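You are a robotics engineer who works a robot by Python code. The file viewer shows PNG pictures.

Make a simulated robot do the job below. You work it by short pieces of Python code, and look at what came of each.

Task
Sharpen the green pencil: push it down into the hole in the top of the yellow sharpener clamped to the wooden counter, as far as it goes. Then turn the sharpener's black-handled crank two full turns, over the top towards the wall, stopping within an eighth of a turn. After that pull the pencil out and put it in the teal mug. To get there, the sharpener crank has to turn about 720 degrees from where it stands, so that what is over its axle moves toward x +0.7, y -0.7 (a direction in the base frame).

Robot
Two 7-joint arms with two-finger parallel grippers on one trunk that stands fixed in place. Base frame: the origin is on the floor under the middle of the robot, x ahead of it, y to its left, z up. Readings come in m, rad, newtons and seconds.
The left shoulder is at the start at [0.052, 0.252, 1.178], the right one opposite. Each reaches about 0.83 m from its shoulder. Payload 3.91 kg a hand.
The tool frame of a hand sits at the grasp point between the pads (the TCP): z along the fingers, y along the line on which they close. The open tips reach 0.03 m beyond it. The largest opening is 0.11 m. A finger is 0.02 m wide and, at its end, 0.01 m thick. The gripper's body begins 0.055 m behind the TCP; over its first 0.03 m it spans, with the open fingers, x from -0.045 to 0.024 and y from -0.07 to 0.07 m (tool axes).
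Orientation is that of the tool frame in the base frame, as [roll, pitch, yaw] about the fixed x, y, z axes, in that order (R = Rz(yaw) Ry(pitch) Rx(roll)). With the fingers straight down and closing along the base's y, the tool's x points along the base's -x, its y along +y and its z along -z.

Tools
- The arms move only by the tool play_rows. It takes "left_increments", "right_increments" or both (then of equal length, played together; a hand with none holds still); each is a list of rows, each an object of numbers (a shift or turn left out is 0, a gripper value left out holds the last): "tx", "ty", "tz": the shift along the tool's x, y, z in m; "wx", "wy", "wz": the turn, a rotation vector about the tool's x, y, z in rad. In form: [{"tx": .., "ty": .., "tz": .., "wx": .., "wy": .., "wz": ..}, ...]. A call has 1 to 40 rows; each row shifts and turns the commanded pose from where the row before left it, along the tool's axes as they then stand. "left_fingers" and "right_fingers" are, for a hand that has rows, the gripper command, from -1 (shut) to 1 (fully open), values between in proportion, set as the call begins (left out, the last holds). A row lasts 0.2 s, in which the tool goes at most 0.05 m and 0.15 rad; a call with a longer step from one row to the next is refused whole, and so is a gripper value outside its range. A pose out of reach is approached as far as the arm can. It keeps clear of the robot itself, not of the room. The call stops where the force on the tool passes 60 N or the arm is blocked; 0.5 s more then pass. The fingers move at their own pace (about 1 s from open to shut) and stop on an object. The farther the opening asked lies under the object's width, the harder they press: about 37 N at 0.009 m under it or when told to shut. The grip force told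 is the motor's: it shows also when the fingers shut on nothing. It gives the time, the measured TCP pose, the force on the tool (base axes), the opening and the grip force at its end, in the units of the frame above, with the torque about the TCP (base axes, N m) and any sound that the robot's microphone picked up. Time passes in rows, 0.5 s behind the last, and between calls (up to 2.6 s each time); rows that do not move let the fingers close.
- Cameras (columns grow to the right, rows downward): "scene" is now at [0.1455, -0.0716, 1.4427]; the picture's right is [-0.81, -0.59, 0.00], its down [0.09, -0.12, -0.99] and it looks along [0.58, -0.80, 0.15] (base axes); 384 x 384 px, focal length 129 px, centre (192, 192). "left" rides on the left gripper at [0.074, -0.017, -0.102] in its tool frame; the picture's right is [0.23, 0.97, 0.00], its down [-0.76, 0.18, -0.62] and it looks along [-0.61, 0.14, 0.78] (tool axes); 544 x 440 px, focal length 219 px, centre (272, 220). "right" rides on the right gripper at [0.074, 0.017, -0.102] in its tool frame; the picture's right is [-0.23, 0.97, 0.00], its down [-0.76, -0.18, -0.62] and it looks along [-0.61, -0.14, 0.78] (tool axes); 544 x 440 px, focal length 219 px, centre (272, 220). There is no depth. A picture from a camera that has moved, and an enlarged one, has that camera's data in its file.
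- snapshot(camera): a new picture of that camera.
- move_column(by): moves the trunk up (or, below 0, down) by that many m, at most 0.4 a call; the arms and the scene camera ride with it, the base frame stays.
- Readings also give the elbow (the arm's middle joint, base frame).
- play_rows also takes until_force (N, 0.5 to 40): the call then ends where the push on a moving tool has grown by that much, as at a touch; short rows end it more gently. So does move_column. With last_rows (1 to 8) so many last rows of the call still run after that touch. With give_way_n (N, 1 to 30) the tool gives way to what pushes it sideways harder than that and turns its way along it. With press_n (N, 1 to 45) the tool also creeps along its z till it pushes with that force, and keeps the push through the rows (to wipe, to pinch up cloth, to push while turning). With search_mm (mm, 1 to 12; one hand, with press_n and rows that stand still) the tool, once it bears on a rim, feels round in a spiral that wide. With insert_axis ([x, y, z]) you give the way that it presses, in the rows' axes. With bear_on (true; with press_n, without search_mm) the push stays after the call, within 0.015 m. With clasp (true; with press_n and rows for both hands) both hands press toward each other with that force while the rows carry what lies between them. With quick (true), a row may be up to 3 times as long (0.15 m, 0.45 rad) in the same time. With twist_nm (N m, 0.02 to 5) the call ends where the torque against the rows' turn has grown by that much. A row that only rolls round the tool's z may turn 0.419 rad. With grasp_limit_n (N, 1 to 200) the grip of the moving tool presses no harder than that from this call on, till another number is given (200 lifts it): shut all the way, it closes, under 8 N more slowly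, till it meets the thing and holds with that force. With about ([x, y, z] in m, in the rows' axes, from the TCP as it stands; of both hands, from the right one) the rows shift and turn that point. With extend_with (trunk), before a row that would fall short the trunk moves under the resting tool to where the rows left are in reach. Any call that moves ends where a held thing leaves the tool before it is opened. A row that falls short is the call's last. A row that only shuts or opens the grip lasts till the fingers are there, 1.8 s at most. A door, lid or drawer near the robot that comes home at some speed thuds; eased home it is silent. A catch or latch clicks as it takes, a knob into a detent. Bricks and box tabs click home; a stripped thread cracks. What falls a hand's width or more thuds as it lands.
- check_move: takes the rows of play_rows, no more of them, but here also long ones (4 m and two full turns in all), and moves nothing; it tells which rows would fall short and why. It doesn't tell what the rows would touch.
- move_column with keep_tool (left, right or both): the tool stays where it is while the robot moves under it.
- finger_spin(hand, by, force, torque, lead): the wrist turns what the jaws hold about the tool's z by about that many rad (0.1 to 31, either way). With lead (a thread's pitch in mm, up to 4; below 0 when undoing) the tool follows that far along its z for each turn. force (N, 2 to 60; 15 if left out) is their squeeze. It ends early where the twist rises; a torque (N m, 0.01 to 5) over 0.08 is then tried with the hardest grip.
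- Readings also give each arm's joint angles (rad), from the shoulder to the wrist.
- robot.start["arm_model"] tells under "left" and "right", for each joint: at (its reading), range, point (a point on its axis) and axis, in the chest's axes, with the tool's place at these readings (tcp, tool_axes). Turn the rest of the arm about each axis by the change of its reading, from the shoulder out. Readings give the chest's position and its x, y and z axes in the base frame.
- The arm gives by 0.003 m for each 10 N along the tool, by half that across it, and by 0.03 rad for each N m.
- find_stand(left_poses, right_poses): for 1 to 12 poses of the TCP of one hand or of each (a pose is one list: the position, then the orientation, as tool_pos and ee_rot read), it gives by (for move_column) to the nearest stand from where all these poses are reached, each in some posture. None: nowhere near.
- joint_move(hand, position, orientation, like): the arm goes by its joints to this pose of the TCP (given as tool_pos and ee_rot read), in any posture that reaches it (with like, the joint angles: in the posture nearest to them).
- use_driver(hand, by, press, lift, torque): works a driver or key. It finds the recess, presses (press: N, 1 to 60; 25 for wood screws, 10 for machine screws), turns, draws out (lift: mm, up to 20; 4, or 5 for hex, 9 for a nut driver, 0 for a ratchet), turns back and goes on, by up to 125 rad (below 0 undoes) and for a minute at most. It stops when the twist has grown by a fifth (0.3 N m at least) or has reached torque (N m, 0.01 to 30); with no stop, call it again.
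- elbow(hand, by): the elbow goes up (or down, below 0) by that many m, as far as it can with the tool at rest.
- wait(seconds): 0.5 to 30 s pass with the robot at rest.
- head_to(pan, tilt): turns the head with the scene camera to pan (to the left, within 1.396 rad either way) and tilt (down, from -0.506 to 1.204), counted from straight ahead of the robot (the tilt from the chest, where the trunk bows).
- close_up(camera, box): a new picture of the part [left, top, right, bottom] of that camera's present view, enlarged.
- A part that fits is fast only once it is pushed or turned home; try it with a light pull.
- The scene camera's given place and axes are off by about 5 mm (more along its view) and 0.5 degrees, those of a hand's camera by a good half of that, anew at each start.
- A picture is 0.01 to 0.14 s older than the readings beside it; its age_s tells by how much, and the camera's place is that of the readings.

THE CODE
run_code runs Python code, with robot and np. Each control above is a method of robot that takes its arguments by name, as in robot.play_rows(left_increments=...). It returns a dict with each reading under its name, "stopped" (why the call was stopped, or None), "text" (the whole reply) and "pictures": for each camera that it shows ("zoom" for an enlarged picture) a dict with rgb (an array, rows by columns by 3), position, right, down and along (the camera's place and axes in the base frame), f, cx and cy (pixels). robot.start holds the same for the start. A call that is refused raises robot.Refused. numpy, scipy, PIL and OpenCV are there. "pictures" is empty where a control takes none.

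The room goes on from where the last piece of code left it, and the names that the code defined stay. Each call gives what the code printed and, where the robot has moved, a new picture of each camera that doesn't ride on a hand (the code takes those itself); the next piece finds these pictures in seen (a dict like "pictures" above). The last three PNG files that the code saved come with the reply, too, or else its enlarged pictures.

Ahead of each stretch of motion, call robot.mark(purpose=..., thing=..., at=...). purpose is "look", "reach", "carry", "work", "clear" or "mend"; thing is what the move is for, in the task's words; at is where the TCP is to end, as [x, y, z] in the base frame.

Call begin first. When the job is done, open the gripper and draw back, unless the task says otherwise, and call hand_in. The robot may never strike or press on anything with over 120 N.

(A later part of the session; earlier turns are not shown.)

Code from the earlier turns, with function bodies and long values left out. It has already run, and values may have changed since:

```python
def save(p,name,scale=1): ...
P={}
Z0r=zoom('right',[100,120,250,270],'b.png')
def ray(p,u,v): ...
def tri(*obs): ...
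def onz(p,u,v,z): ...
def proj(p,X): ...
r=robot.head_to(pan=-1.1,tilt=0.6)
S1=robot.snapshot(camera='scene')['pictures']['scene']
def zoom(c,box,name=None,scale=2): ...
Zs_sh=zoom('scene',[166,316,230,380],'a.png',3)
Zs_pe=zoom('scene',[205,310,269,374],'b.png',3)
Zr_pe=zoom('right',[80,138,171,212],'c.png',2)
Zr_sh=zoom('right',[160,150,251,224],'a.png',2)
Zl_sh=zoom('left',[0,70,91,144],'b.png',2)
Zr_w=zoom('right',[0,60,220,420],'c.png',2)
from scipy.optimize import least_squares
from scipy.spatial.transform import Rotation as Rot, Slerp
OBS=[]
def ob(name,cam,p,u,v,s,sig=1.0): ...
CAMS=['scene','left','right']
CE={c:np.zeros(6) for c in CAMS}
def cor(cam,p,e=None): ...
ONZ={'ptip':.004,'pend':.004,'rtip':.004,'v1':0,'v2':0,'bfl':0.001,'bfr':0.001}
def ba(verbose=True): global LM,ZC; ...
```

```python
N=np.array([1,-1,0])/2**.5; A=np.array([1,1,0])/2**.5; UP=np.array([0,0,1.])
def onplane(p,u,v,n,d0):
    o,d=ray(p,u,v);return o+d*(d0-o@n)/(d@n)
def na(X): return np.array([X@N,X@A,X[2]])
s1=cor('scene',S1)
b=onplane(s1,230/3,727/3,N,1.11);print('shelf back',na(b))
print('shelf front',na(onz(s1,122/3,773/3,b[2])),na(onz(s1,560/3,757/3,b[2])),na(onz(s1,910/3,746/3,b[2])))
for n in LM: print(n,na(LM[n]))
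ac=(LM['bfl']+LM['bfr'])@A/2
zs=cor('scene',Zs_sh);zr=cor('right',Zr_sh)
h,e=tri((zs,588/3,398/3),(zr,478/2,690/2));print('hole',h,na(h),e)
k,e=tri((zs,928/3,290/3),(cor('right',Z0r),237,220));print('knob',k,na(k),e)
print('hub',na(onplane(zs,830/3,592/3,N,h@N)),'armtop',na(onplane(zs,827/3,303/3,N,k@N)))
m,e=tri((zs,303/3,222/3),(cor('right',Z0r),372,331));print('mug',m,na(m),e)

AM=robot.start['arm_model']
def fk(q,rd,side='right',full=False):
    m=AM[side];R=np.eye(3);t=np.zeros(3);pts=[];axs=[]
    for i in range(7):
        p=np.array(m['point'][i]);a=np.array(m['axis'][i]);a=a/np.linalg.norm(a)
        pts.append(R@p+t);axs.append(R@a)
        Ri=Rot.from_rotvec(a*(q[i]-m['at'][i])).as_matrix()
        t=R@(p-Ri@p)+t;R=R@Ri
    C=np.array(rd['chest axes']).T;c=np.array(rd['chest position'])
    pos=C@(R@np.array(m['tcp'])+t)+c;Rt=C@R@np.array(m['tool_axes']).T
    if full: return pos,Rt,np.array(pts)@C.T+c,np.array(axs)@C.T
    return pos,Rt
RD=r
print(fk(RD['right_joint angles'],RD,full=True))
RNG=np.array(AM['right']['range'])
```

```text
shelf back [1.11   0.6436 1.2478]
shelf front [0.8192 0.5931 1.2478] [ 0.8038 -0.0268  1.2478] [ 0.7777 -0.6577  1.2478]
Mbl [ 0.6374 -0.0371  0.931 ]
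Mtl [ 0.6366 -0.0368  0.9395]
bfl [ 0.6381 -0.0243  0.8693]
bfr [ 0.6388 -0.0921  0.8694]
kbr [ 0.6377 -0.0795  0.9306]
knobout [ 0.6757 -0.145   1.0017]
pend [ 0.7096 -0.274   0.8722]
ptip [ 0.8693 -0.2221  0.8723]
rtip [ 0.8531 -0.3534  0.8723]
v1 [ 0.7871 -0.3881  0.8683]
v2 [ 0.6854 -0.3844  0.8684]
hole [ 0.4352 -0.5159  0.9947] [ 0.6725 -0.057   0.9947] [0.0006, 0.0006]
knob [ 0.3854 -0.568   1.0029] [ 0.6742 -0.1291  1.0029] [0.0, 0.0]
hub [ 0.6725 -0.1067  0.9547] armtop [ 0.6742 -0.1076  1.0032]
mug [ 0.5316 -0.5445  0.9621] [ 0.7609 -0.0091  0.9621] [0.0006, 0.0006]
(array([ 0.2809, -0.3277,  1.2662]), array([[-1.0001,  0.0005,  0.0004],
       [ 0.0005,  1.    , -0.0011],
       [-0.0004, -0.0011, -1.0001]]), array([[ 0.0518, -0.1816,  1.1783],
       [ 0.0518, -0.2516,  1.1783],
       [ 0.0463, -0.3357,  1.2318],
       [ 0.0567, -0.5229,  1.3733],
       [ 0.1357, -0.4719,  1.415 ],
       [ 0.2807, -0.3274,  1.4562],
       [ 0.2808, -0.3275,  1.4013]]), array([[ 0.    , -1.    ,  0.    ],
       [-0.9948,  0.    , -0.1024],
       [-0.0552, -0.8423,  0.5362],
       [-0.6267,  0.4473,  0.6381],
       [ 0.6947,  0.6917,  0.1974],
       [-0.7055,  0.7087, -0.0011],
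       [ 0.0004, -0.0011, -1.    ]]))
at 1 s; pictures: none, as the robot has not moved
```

```python
def W(n,a,z): return n*N+a*A+z*UP
def pose(rd,side='right'): return np.array(rd[side+'_tool_pos']),Rot.from_euler('xyz',rd[side+'_ee_rot']).as_matrix()
def frame(z,xh):
    z=z/np.linalg.norm(z);x=xh-z*(xh@z);x/=np.linalg.norm(x);return np.column_stack([x,np.cross(z,x),z])
def head(deg): return np.array([np.cos(np.radians(deg)),np.sin(np.radians(deg)),0])
def ori(hd,dip,cam=1):
    d=np.radians(dip);return frame(head(hd)*np.cos(d)-UP*np.sin(d),cam*(UP*np.cos(d)+head(hd)*np.sin(d)))
def rows_of(start,poses):
    p,R=start;out=[]
    for p2,R2 in poses:
        t=R.T@(p2-p);w=Rot.from_matrix(R.T@R2).as_rotvec()
        out.append(dict(zip(['tx','ty','tz','wx','wy','wz'],map(float,np.r_[t,w]))));p,R=p2,R2
    return out
def lin(a,b,n,ease=False):
    sl=Slerp([0,1],Rot.from_matrix([a[1],b[1]]));o=[]
    for s in np.arange(1,n+1)/n:
        if ease: s=s*s*(3-2*s)
        o.append((a[0]+(b[0]-a[0])*s,sl(min(s,1)).as_matrix()))
    return o
def ik(q,T,rd,it=30,k=0.03):
    q=np.array(q,float);mid=RNG.mean(1);half=(RNG[:,1]-RNG[:,0])/2
    for i in range(it):
        p,R,pts,axs=fk(q,rd,full=True)
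        e=np.r_[T[0]-p,.3*Rot.from_matrix(T[1]@R.T).as_rotvec()]
        J=np.vstack([np.cross(axs,p-pts).T,.3*axs.T]);Ji=J.T@np.linalg.inv(J@J.T+1e-4*np.eye(6))
        q=np.clip(q+Ji@e-(k if i<it-4 else 0)*(np.eye(7)-Ji@J)@(((q-mid)/half)**3),RNG[:,0],RNG[:,1])
    return q,np.linalg.norm(e)
def track(keys,rd):
    q=rd['right_joint angles'];cur=pose(rd)
    for nm,T in keys:
        worst=0
        for t in lin(cur,T,12): q,e=ik(q,t,rd,10);worst=max(worst,e)
        cur=T;print('  ',nm,np.round(q,2),round(worst,4),'elbow',np.round(na(fk(q,rd,full=True)[2][3]),2))
pd=LM['ptip']-LM['pend'];pd/=np.linalg.norm(pd);HOLE=h;KNOB=k;MUG=m
for cam in (1,-1):
  for hd in (0,30):
    t=np.radians(20);Rg=frame(-UP*np.cos(t)+pd*np.sin(t),-cam*pd);g=LM['pend']+pd*.04-Rg[:,2]*.027
    keys=[('pre',(g+UP*.1,Rg)),('g',(g,Rg)),('lift',(g+UP*.12,Rg)),('ins',(HOLE+UP*.15-head(hd)*.025,ori(hd,20,cam))),('ins2',(HOLE+UP*.07-head(hd)*.025,ori(hd,20,cam))),
      ('knob',(KNOB,ori(45,45,cam))),('knobN',(KNOB+.05*(N-UP),ori(45,45,cam))),('knobB',(KNOB-.1*UP,ori(45,45,cam))),('knobF',(KNOB+.05*(-N-UP),ori(45,45,cam))),('re',(HOLE+UP*.09,ori(30,40,cam))),('out',(HOLE+UP*.17,ori(30,40,cam))),('mug',(MUG+UP*.06,ori(10,40,cam)))]
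    print(cam,hd);track(keys,RD)
    try: print(robot.check_move(right_increments=rows_of(pose(RD),[k_[1] for k_ in keys]))['text'])
    except robot.Refused as ex: print(ex)
```

```text
1 0
   pre [-0.31  1.2   1.03  1.62 -1.91  1.52 -2.96] 0.0569 elbow [ 0.4  -0.4   1.09]
   g [-0.47  1.2   0.84  1.57 -1.88  1.18 -2.92] 0.0 elbow [ 0.4  -0.41  1.1 ]
   lift [-0.47  1.24  1.16  1.62 -1.85  1.51 -2.94] 0.0 elbow [ 0.41 -0.41  1.12]
   ins [-0.18  1.    1.08  2.28 -1.96  0.98  0.23] 0.0 elbow [ 0.37 -0.4   1.04]
   ins2 [-0.15  0.81  0.89  2.28 -2.08  0.88  0.08] 0.0 elbow [ 0.33 -0.39  0.99]
   knob [-0.22  1.16  0.87  1.66 -1.23  1.37 -1.01] 0.0 elbow [ 0.4  -0.4   1.08]
   knobN [-0.09  1.31  0.51  1.38 -1.06  1.22 -1.24] 0.0 elbow [ 0.44 -0.38  1.1 ]
   knobB [-0.24  1.14  0.61  1.57 -1.19  1.15 -1.21] 0.0 elbow [ 0.4  -0.4   1.07]
   knobF [-0.37  1.02  0.89  1.84 -1.28  1.27 -1.01] 0.0 elbow [ 0.36 -0.42  1.05]
   re [-0.21  1.25  0.94  1.89 -1.35  1.16 -0.48] 0.0 elbow [ 0.42 -0.39  1.1 ]
   out [-0.07  1.35  0.99  1.83 -1.3   1.31 -0.38] 0.0 elbow [ 0.44 -0.38  1.13]
   mug [-0.16  1.57  0.45  1.72 -1.55  0.6  -0.05] 0.0 elbow [ 0.47 -0.36  1.18]
every row is in reach
1 30
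   pre [-0.31  1.2   1.03  1.62 -1.91  1.52 -2.96] 0.0569 elbow [ 0.4  -0.4   1.09]
   g [-0.47  1.2   0.84  1.57 -1.88  1.18 -2.92] 0.0 elbow [ 0.4  -0.41  1.1 ]
   lift [-0.47  1.24  1.16  1.62 -1.85  1.51 -2.94] 0.0 elbow [ 0.41 -0.41  1.12]
   ins [-0.21  1.1   1.09  1.9  -1.14  1.05 -0.63] 0.0 elbow [ 0.39 -0.4   1.07]
   ins2 [-0.16  0.97  0.92  1.89 -1.19  1.   -0.79] 0.0 elbow [ 0.37 -0.4   1.03]
   knob [-0.25  1.17  0.88  1.66 -1.22  1.35 -1.01] 0.0 elbow [ 0.4  -0.4   1.08]
   knobN [-0.1   1.32  0.51  1.38 -1.05  1.21 -1.25] 0.0 elbow [ 0.44 -0.38  1.11]
   knobB [-0.24  1.15  0.61  1.57 -1.18  1.15 -1.21] 0.0 elbow [ 0.4  -0.4   1.07]
   knobF [-0.37  1.02  0.89  1.84 -1.28  1.26 -1.01] 0.0 elbow [ 0.36 -0.42  1.05]
   re [-0.21  1.25  0.94  1.89 -1.35  1.16 -0.48] 0.0 elbow [ 0.42 -0.39  1.1 ]
   out [-0.07  1.35  0.99  1.83 -1.3   1.31 -0.38] 0.0 elbow [ 0.44 -0.38  1.13]
   mug [-0.16  1.57  0.45  1.72 -1.55  0.6  -0.05] 0.0 elbow [ 0.47 -0.36  1.18]
every row is in reach
-1 0
   pre [ 0.81  0.54  0.99  1.95  2.86  2.01 -0.43] 0.6517 elbow [ 0.44 -0.19  0.94]
   g [ 1.59  0.3   1.61  1.57  2.27  1.57 -1.38] 0.0247 elbow [ 0.51 -0.03  1.07]
   lift [ 2.05  0.31  1.57  1.62  1.84  1.5  -1.48] 0.0 elbow [ 0.52 -0.02  1.2 ]
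   ins [2.8  0.04 1.98 2.29 2.12 1.55 0.73] 0.0 elbow [ 0.41 -0.01  1.42]
   ins2 [2.62 0.17 2.12 2.28 2.27 1.64 0.56] 0.0 elbow [ 0.46 -0.01  1.36]
   knob [2.41 0.38 2.   1.66 1.51 1.68 0.45] 0.0 elbow [ 0.51 -0.05  1.3 ]
   knobN [2.29 0.52 2.14 1.38 1.54 1.6  0.56] 0.0 elbow [ 0.54 -0.08  1.25]
   knobB [2.25 0.5  2.22 1.57 1.57 1.53 0.37] 0.0 elbow [ 0.54 -0.08  1.24]
   knobF [2.41 0.41 2.11 1.84 1.5  1.56 0.26] 0.0 elbow [ 0.52 -0.06  1.29]
   re [2.63 0.14 2.   1.89 1.64 1.58 0.71] 0.0 elbow [ 0.45 -0.01  1.37]
   out [2.7  0.06 1.85 1.83 1.58 1.7  0.88] 0.0 elbow [0.43 0.   1.39]
   mug [2.38 0.08 2.09 1.72 2.06 1.33 1.03] 0.0 elbow [0.47 0.04 1.3 ]
right hand would fall short: row 1, 2, 3, 4, 6, 7, 8, 9, 10, 11, 12 (row 1: joint 6, 7 at its end (1 is at the shoulder); short by 0.362 m and 2.059 rad; another posture of the arm reaches the last pose; with extend_with the robot looks for a place from which the rows are in reach)
-1 30
   pre [ 0.81  0.54  0.99  1.95  2.86  2.01 -0.43] 0.6517 elbow [ 0.44 -0.19  0.94]
   g [ 1.59  0.3   1.61  1.57  2.27  1.57 -1.38] 0.0247 elbow [ 0.51 -0.03  1.07]
   lift [ 2.05  0.31  1.57  1.62  1.84  1.5  -1.48] 0.0 elbow [ 0.52 -0.02  1.2 ]
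   ins [2.73 0.27 1.95 1.9  1.71 1.84 0.65] 0.0 elbow [ 0.46 -0.06  1.39]
   ins2 [2.66 0.41 2.11 1.89 1.71 1.73 0.48] 0.0 elbow [ 0.49 -0.09  1.36]
   knob [2.46 0.4  2.03 1.66 1.46 1.63 0.46] 0.0 elbow [ 0.51 -0.06  1.31]
   knobN [2.31 0.52 2.15 1.38 1.52 1.58 0.56] 0.0 elbow [ 0.54 -0.09  1.26]
   knobB [2.25 0.51 2.22 1.57 1.57 1.53 0.37] 0.0 elbow [ 0.54 -0.08  1.24]
   knobF [2.42 0.41 2.11 1.84 1.5  1.56 0.26] 0.0 elbow [ 0.52 -0.06  1.29]
   re [2.63 0.14 2.   1.89 1.64 1.58 0.71] 0.0 elbow [ 0.45 -0.01  1.37]
   out [2.7  0.06 1.85 1.83 1.58 1.7  0.88] 0.0 elbow [0.43 0.   1.39]
   mug [2.38 0.08 2.09 1.72 2.06 1.33 1.03] 0.0 elbow [0.47 0.04 1.3 ]
right hand would fall short: row 1, 2, 3, 4, 5, 6, 7, 8, 9, 10, 11, 12 (row 1: joint 6, 7 at its end (1 is at the shoulder); short by 0.362 m and 2.059 rad; another posture of the arm reaches the last pose; with extend_with the robot looks for a place from which the rows are in reach)
at 1 s; pictures: scene
```

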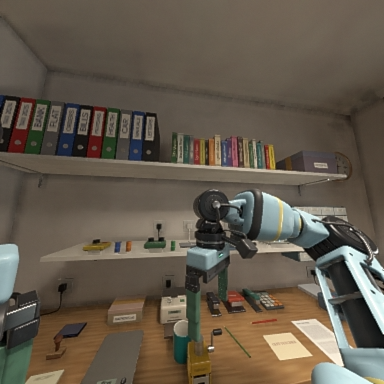

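```python
p0,R0=pose(robot.start);c0=P['right']
CT=dict(position=R0.T@(c0['position']-p0),right=R0.T@c0['right'],down=R0.T@c0['down'],along=R0.T@c0['along'])
def camat(T):
    p,R=T;return dict(position=p+R@CT['position'],right=R@CT['right'],down=R@CT['down'],along=R@CT['along'],f=218.6,cx=272,cy=220)
def bez(a,ctrl,b,n,ease=True,rs=(0,1)):
    from math import comb
    pts=[a[0]]+[np.array(c) for c in ctrl]+[b[0]];m_=len(pts)-1
    sl=Slerp([0,1],Rot.from_matrix([a[1],b[1]]));o=[]
    for t in np.arange(1,n+1)/n:
        s=t*t*(3-2*t) if ease else t
        u=np.clip((t-rs[0])/(rs[1]-rs[0]),0,1);u=u*u*(3-2*u) if ease else u
        o.append((sum(comb(m_,i)*s**i*(1-s)**(m_-i)*pts[i] for i in range(m_+1)),sl(float(np.clip(u,0,1))).as_matrix()))
    return o
TILT=np.radians(17)
Rg=frame(-UP*np.cos(TILT)+pd*np.sin(TILT),-pd);g=LM['pend']+pd*.04-Rg[:,2]*.027
PRE=(g+UP*.07,Rg)
path=bez(pose(RD),[(0.31,-0.68,1.2)],PRE,10,ease=False)
for T in path:
    c=camat(T);print(T[0],np.round(proj(c,HOLE)),np.round(proj(c,KNOB)),np.round(proj(c,MUG)),np.round(proj(c,LM['ptip'])),np.round(proj(c,LM['pend'])))
T=path[0];c=camat(T)
for w in (.015,.055):
  print([np.round(proj(c,T[0]+T[1]@np.array([0,s*w,z]))) for s in (-1,1) for z in (.03,-.02)])
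print(robot.check_move(right_increments=rows_of(pose(RD),path+[(g,Rg)]))['text'])
```

```text
[ 0.2876 -0.395   1.2513] [233. 202.] [197. 190.] [240. 228.] [154. 203.] [143. 143.]
[ 0.2931 -0.4558  1.2331] [265. 194.] [227. 182.] [268. 222.] [176. 199.] [164. 135.]
[ 0.2987 -0.5101  1.2116] [297. 185.] [257. 174.] [295. 215.] [195. 195.] [183. 126.]
[ 0.3042 -0.558   1.1867] [330. 175.] [287. 164.] [324. 209.] [213. 191.] [200. 116.]
[ 0.3097 -0.5995  1.1586] [367. 165.] [319. 155.] [353. 203.] [229. 188.] [215. 106.]
[ 0.3151 -0.6345  1.1271] [409. 155.] [356. 145.] [385. 198.] [243. 186.] [227.  95.]
[ 0.3205 -0.6631  1.0923] [463. 146.] [400. 137.] [421. 195.] [257. 187.] [238.  85.]
[ 0.3259 -0.6852  1.0542] [535. 139.] [460. 133.] [463. 196.] [269. 190.] [246.  77.]
[ 0.3313 -0.7009  1.0128] [647. 140.] [551. 139.] [515. 204.] [280. 199.] [252.  73.]
[ 0.3366 -0.7101  0.968 ] [851. 162.] [724. 177.] [582. 223.] [289. 214.] [252.  80.]
[array([250., 192.]), array([243., 242.]), array([293., 183.]), array([301., 232.])]
[array([197., 203.]), array([173., 254.]), array([354., 170.]), array([385., 217.])]
every row is in reach
at 1 s; pictures: scene
```

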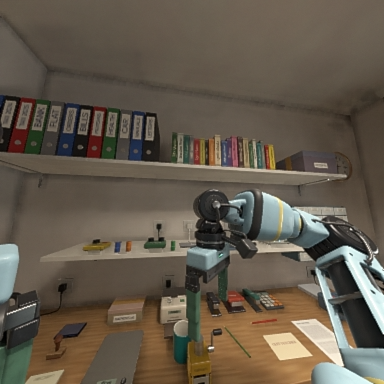

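```python
def fing(w): return float(np.clip(w/.11*2-1,-1,1))
CMD=pose(RD)
def show(r):
    for k_ in r:
        if k_ in('text','pictures') or k_.startswith('left') or k_ in('chest axes','head pan, tilt','trunk travel left (down, up)'): continue
        print(k_,r[k_])
def play(poses,w=None,start=None,quiet=False,**kw):
    global RD,CMD
    rows=rows_of(CMD if start is None else start,poses)
    if w is not None: kw['right_fingers']=fing(w)
    r=robot.play_rows(right_increments=rows,**kw);RD=r
    p,R=pose(r)
    CMD=poses[-1] if r['stopped'] is None else (p,R)
    if not quiet: show(r)
    print('err',p-poses[-1][0],Rot.from_matrix(R@poses[-1][1].T).as_rotvec())
    return r
def steps(poses):
    rr=np.array([list(x.values()) for x in rows_of(CMD,poses)]);return np.linalg.norm(rr[:,:3],axis=1).max(),np.linalg.norm(rr[:,3:],axis=1).max()
T1=(np.array([0.319,-0.66,1.10]),path[7][1])
ps=bez(CMD,[(0.30,-0.56,1.22)],T1,13);print(steps(ps))
robot.mark(purpose="reach",thing="green pencil",at=[float(x) for x in g])
r=play(ps,w=.05)
R1=robot.snapshot(camera='right')['pictures']['right'];save(R1,'a.png',2)
```

```text
(np.float64(0.044251517541799415), np.float64(0.051229799426445725))
stopped None
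time_s 4.0
right_tool_pos [0.3194, -0.66, 1.0991]
right_ee_rot [-3.128, 0.235, 2.769]
right_contact_force [0.6, 0.5, 0.3]
right_wrist_torque [0.01, -0.01, 0.01]
right_grip_width 0.0498
right_grasp_force 0.1
right_joint angles [1.286, 1.972, -0.845, 1.721, -1.377, 1.393, -2.916]
right_elbow [-0.022, -0.569, 1.2597]
right joints allow a turn about the tool's z of [6.283, 0.0]
chest position [0.0346, -0.0, 1.1857]
err [ 0.0004  0.     -0.0009] [-0.0006  0.0034  0.0007]
at 4 s; pictures: scene, a.png
```

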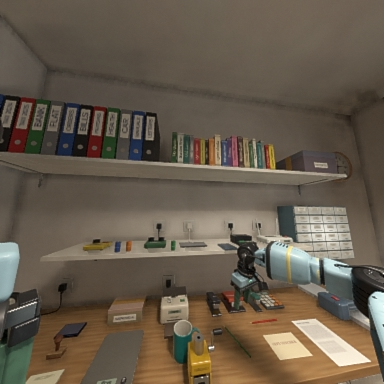

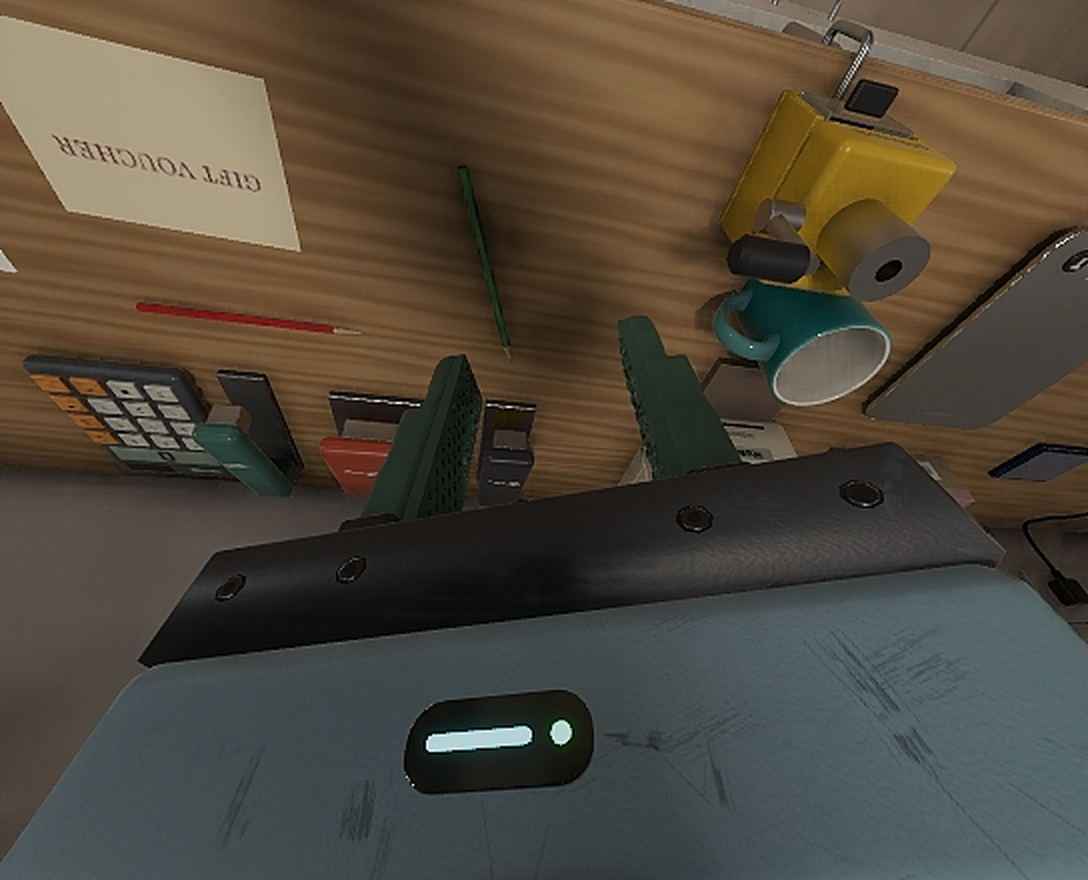

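```python
R1_pe=zoom('right',[180,78,315,187],'a.png',2)
R1_sh=zoom('right',[358,70,469,160],'b.png',2)
S2_sh=zoom('scene',[166,316,230,380],'c.png',3)
R1_mug=zoom('right',[352,130,452,211],'d.png',2)
import os; os.remove('d.png')
```

```text
at 4 s; pictures: a.png, b.png, c.png
```

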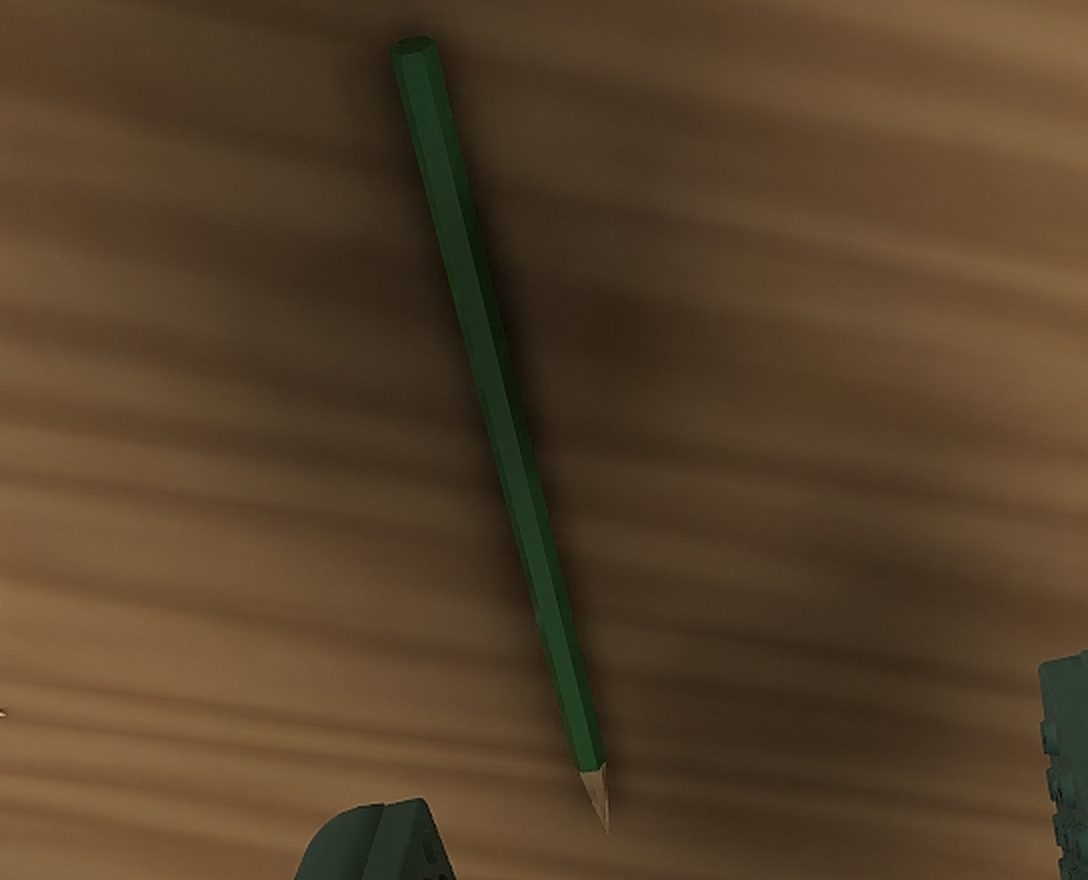

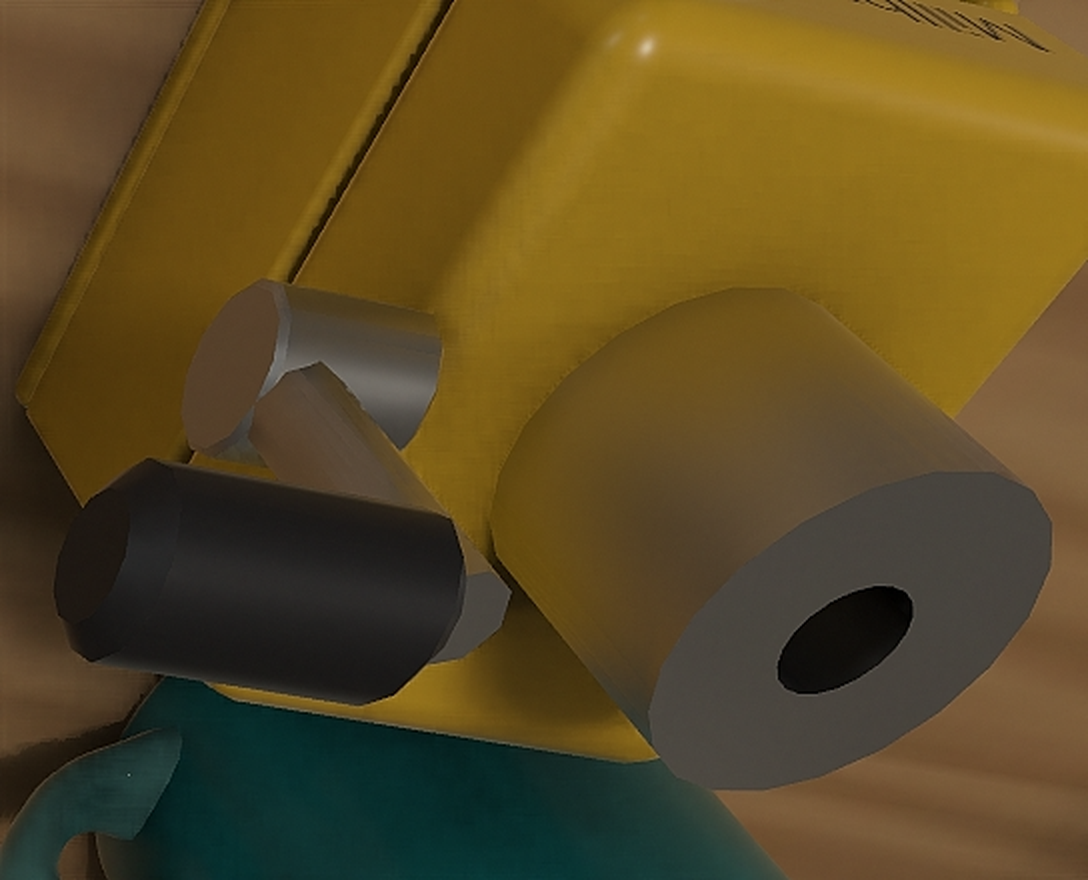

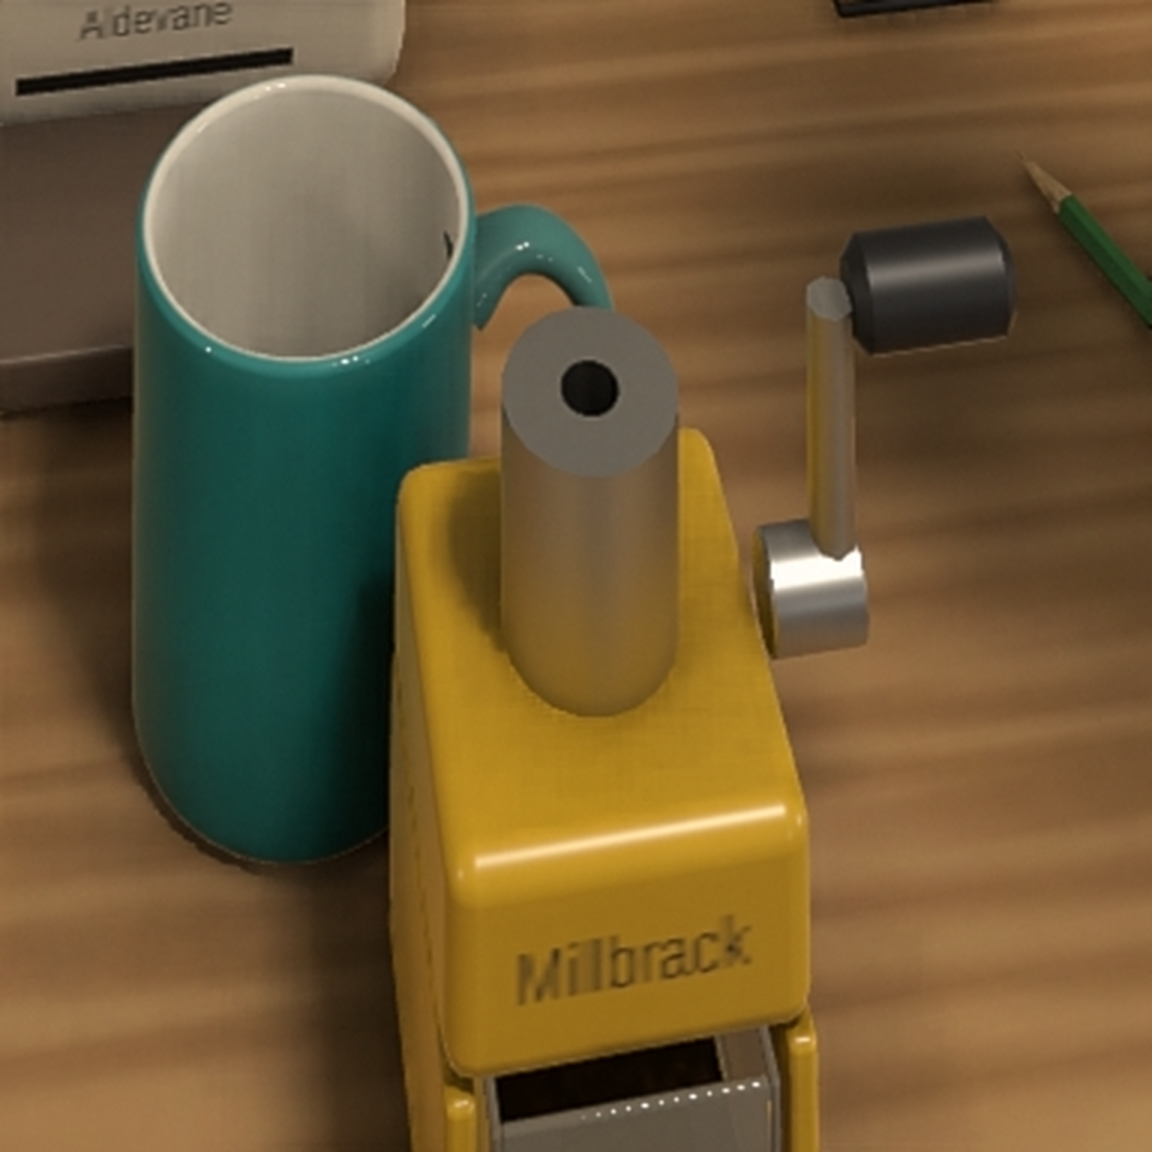

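```python
ob('pend','right',R1_pe,413,45,2);ob('ptip','right',R1_pe,608,835,2);ob('rtip','right',R1_pe,8,715,2)
ob('v1','right',R1,300.5,250.5,2,.5);ob('v2','right',R1,264,79,2,.5)
ob('hole','right',R1_sh,845,640,2);ob('hole','scene',S2_sh,590,388,3)
ob('knobout','right',R1_sh,92,561,2,1.5)
ob('Mtl','right',R1_sh,1050,51,2,2)
ob('ptip','scene',S2_sh,1017,149,3);ob('Mbl','scene',S2_sh,520,1006,3);ob('Mtl','scene',S2_sh,517,956,3);ob('kbr','scene',S2_sh,751,962,3)
ob('armtop','scene',S2_sh,829,298,3);ob('armtop','right',R1_sh,462,618,2,3)
ob('hubout','right',R1_sh,230,370,2,1.5);ob('hubout','scene',S2_sh,857,583,3,2)
ob('mug','scene',S2_sh,306,215,3,2);ob('mug','right',R1,830,366,2,1);ob('mug','right',Z0r,372,331,1,2)
ob('bfr','right',R1,787,90,2,1)
ba()
for n in LM: print(n,na(LM[n]))
print(np.linalg.norm(LM['ptip']-LM['pend']))
c=cor('right',R1_sh);z=LM['hole'][2]
print([np.linalg.norm(onz(c,u/2,v/2,z)-LM['hole']) for u,v in [(778,670),(913,610),(808,694),(885,586),(650,715),(1052,530)]])
```

```text
cost 14.665677996465664 counter z 0.8601888342553845 0.0031134852651743066
{'scene': array([ 0.0021,  0.0009, -0.0117,  0.0061, -0.0019, -0.0068]), 'left': array([ 0.    , -0.0003, -0.0012,  0.0035, -0.0009, -0.0016]), 'right': array([-0.0022,  0.0026,  0.0002, -0.0055,  0.0004, -0.0004])}
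Mbl [ 0.4295 -0.4851  0.9229] [0.0025 0.0025 0.003 ] [0.2, 0.3, 0.2, 0.1]
Mtl [ 0.4294 -0.4846  0.9311] [0.0024 0.0023 0.0028] [0.6, 0.3, 0.8, 0.5, 0.9]
armtop [ 0.4062 -0.5639  0.9953] [0.0023 0.0024 0.0026] [0.1, 0.1]
bfl [ 0.4389 -0.4758  0.8611] [0.0026 0.0024 0.0032] [0.8, 0.6]
bfr [ 0.3905 -0.5246  0.8616] [0.0025 0.0024 0.0031] [0.8, 0.1, 1.3]
hole [ 0.4424 -0.5283  0.9848] [0.0024 0.0024 0.0026] [0.1, 0.2]
hubout [ 0.4037 -0.5677  0.944 ] [0.0025 0.0024 0.0029] [0.3, 0.9]
kbr [ 0.3993 -0.5164  0.9221] [0.0024 0.0024 0.0029] [0.7, 0.2, 0.9, 0.7]
knobout [ 0.3798 -0.5919  0.9943] [0.0023 0.0023 0.0026] [0.2, 0.1, 0.0]
mug [ 0.5391 -0.5541  0.955 ] [0.0031 0.0027 0.0031] [0.6, 0.8, 0.1]
pend [ 0.3107 -0.7092  0.864 ] [0.0023 0.0026 0.0031] [0.6, 0.1, 0.4]
ptip [ 0.4641 -0.7874  0.864 ] [0.0028 0.0031 0.0031] [0.4, 0.7, 0.4, 0.4]
rtip [ 0.3583 -0.8715  0.8641] [0.0026 0.0034 0.0032] [0.6, 1.5, 0.6]
v1 [ 0.2845 -0.8482  0.8603] [0.0023 0.0032 0.0032] [0.4, 0.4, 0.5]
v2 [ 0.2134 -0.7715  0.8603] [0.002  0.0028 0.0032] [1.4, 0.8, 0.1]
Mbl [ 0.6467 -0.0393  0.9229]
Mtl [ 0.6462 -0.039   0.9311]
armtop [ 0.6859 -0.1115  0.9953]
bfl [ 0.6467 -0.0261  0.8611]
bfr [ 0.6471 -0.0949  0.8616]
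hole [ 0.6863 -0.0608  0.9848]
hubout [ 0.6869 -0.116   0.944 ]
kbr [ 0.6475 -0.0827  0.9221]
knobout [ 0.6871 -0.15    0.9943]
mug [ 0.773  -0.0106  0.955 ]
pend [ 0.7212 -0.2817  0.864 ]
ptip [ 0.8849 -0.2286  0.864 ]
rtip [ 0.8696 -0.3629  0.8641]
v1 [ 0.8009 -0.3986  0.8603]
v2 [ 0.6964 -0.3946  0.8603]
0.1721281631387148
[np.float64(0.006144740775757289), np.float64(0.005963995825470653), np.float64(0.006376401119562283), np.float64(0.005847965352650974), np.float64(0.018093227386472913), np.float64(0.017908186902965906)]
at 4 s; pictures: none, as the robot has not moved
```

```python
def grasp_pose():
    pd=LM['ptip']-LM['pend'];pd[2]=0;pd/=np.linalg.norm(pd)
    Rg=frame(-UP*np.cos(TILT)+pd*np.sin(TILT),-pd)
    g=LM['pend']+pd*.038-Rg[:,2]*.028
    return g,Rg
g,Rg=grasp_pose();print(g)
PRE=(g+UP*.03,Rg)
ps=bez(CMD,[g+UP*.12],PRE,8);print(steps(ps))
ck=robot.check_move(right_increments=rows_of(CMD,ps+[(g,Rg)]))['text'];print(ck)
if ck.startswith('every'):
    robot.mark(purpose="reach",thing="green pencil",at=[float(x) for x in g])
    r=play(ps,w=.03)
    R2=robot.snapshot(camera='right')['pictures']['right'];save(R2,'a.png',2)
    c=cor('right',R2);print(proj(c,LM['pend']),proj(c,LM['ptip']))
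    R2_pe=zoom('right',[205,115,365,245],'b.png',2)
```

```text
[ 0.3373 -0.7227  0.8908]
(np.float64(0.03581519251026746), np.float64(0.020602294529623522))
every row is in reach
stopped None
time_s 5.9
right_tool_pos [0.3365, -0.723, 0.9182]
right_ee_rot [3.141, 0.295, 2.667]
right_contact_force [0.0, 0.8, 0.0]
right_wrist_torque [0.0, 0.01, -0.01]
right_grip_width 0.0298
right_grasp_force 0.0
right_joint angles [1.169, 1.801, -1.225, 1.503, -1.422, 0.862, -2.946]
right_elbow [0.025, -0.5819, 1.2188]
right joints allow a turn about the tool's z of [5.934, 0.0]
chest position [0.0347, -0.0, 1.1857]
err [-0.0008 -0.0003 -0.0026] [ 0.0013  0.0013 -0.0027]
[260.7007 106.927 ] [296.5488 238.7079]
at 6 s; pictures: scene, a.png, b.png
```

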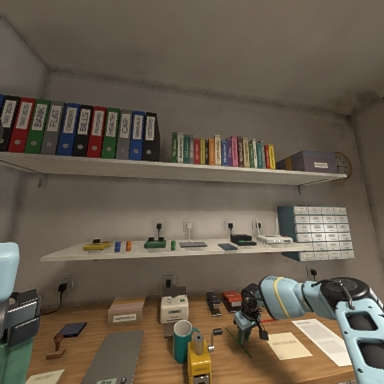

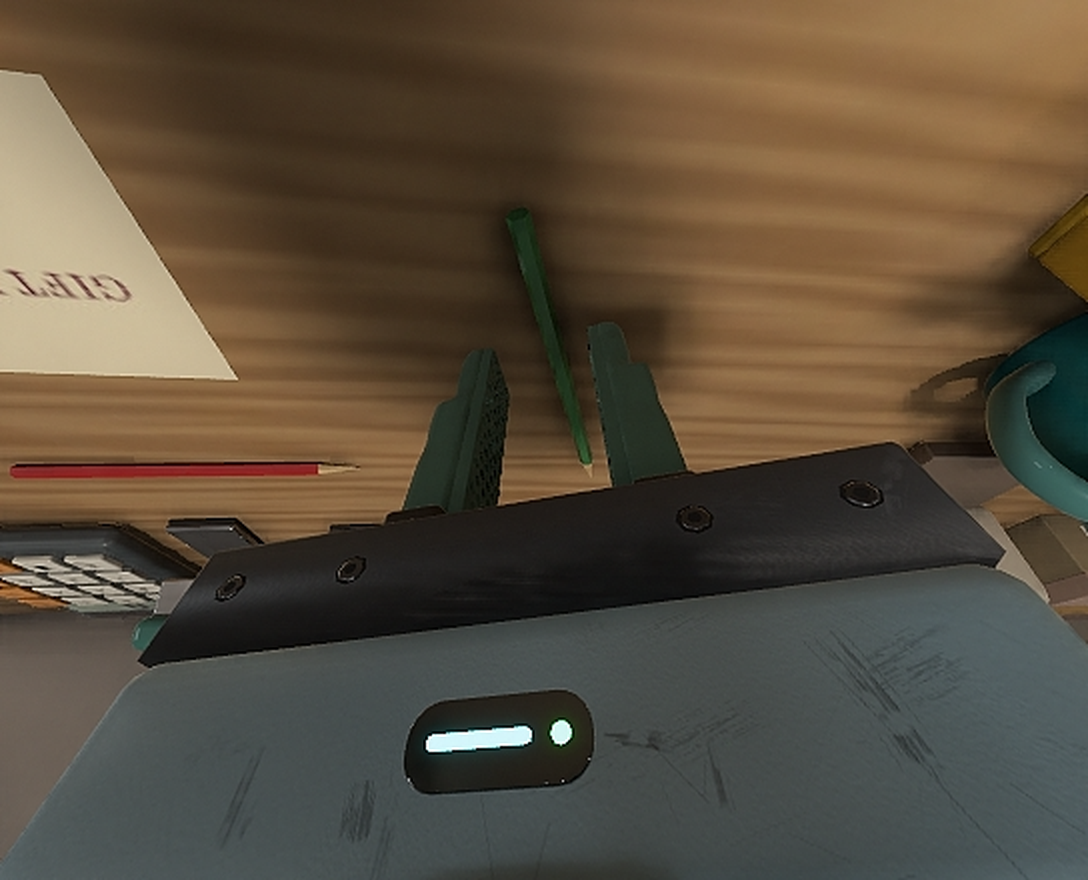

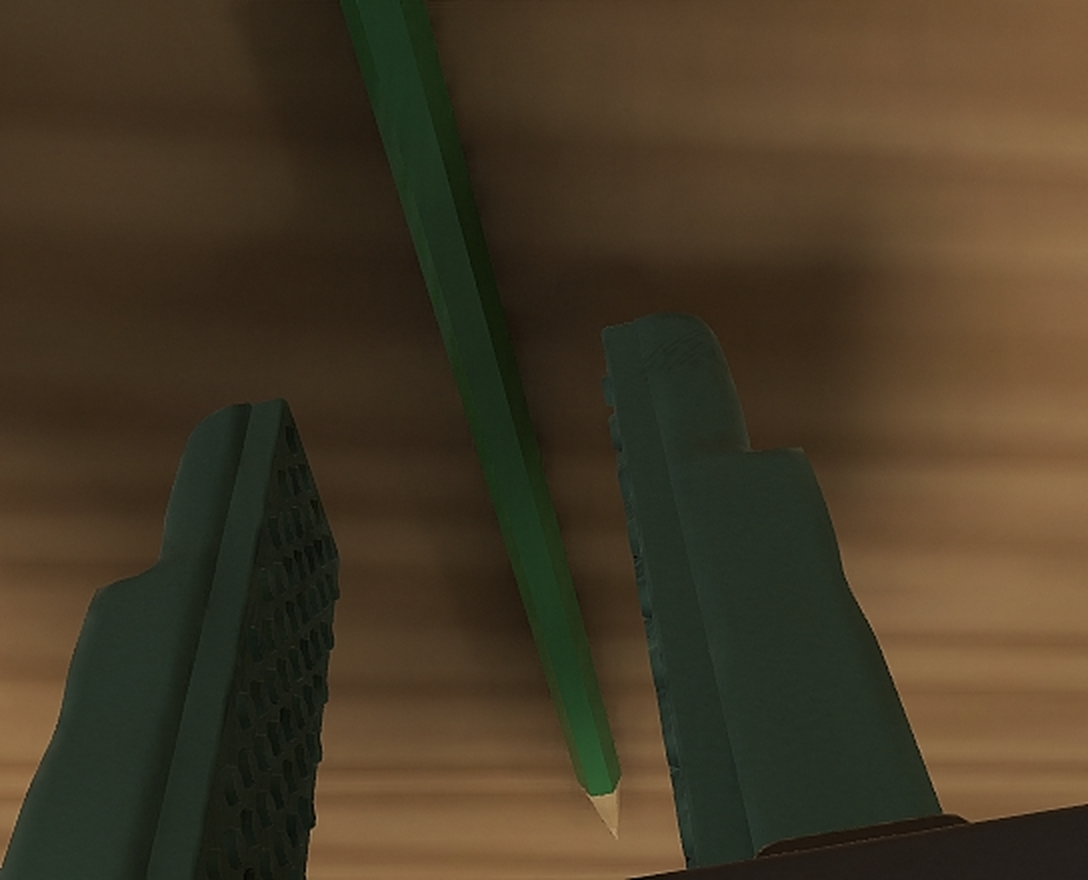

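```python
rr=robot.snapshot(camera='right');print(rr['text']);R2=rr['pictures']['right'];print(R2['position'],R2_pe['position'])
R2_pe=zoom('right',[190,98,370,244],'a.png',2)
R2_v=zoom('right',[90,160,200,249],'b.png',2)
S3_pe=zoom('scene',[215,305,279,369],'c.png',3)
```

```text
taken
[ 0.2549 -0.6621  0.9957] [ 0.2549 -0.6621  0.9957]
at 6 s; pictures: a.png, b.png, c.png
```

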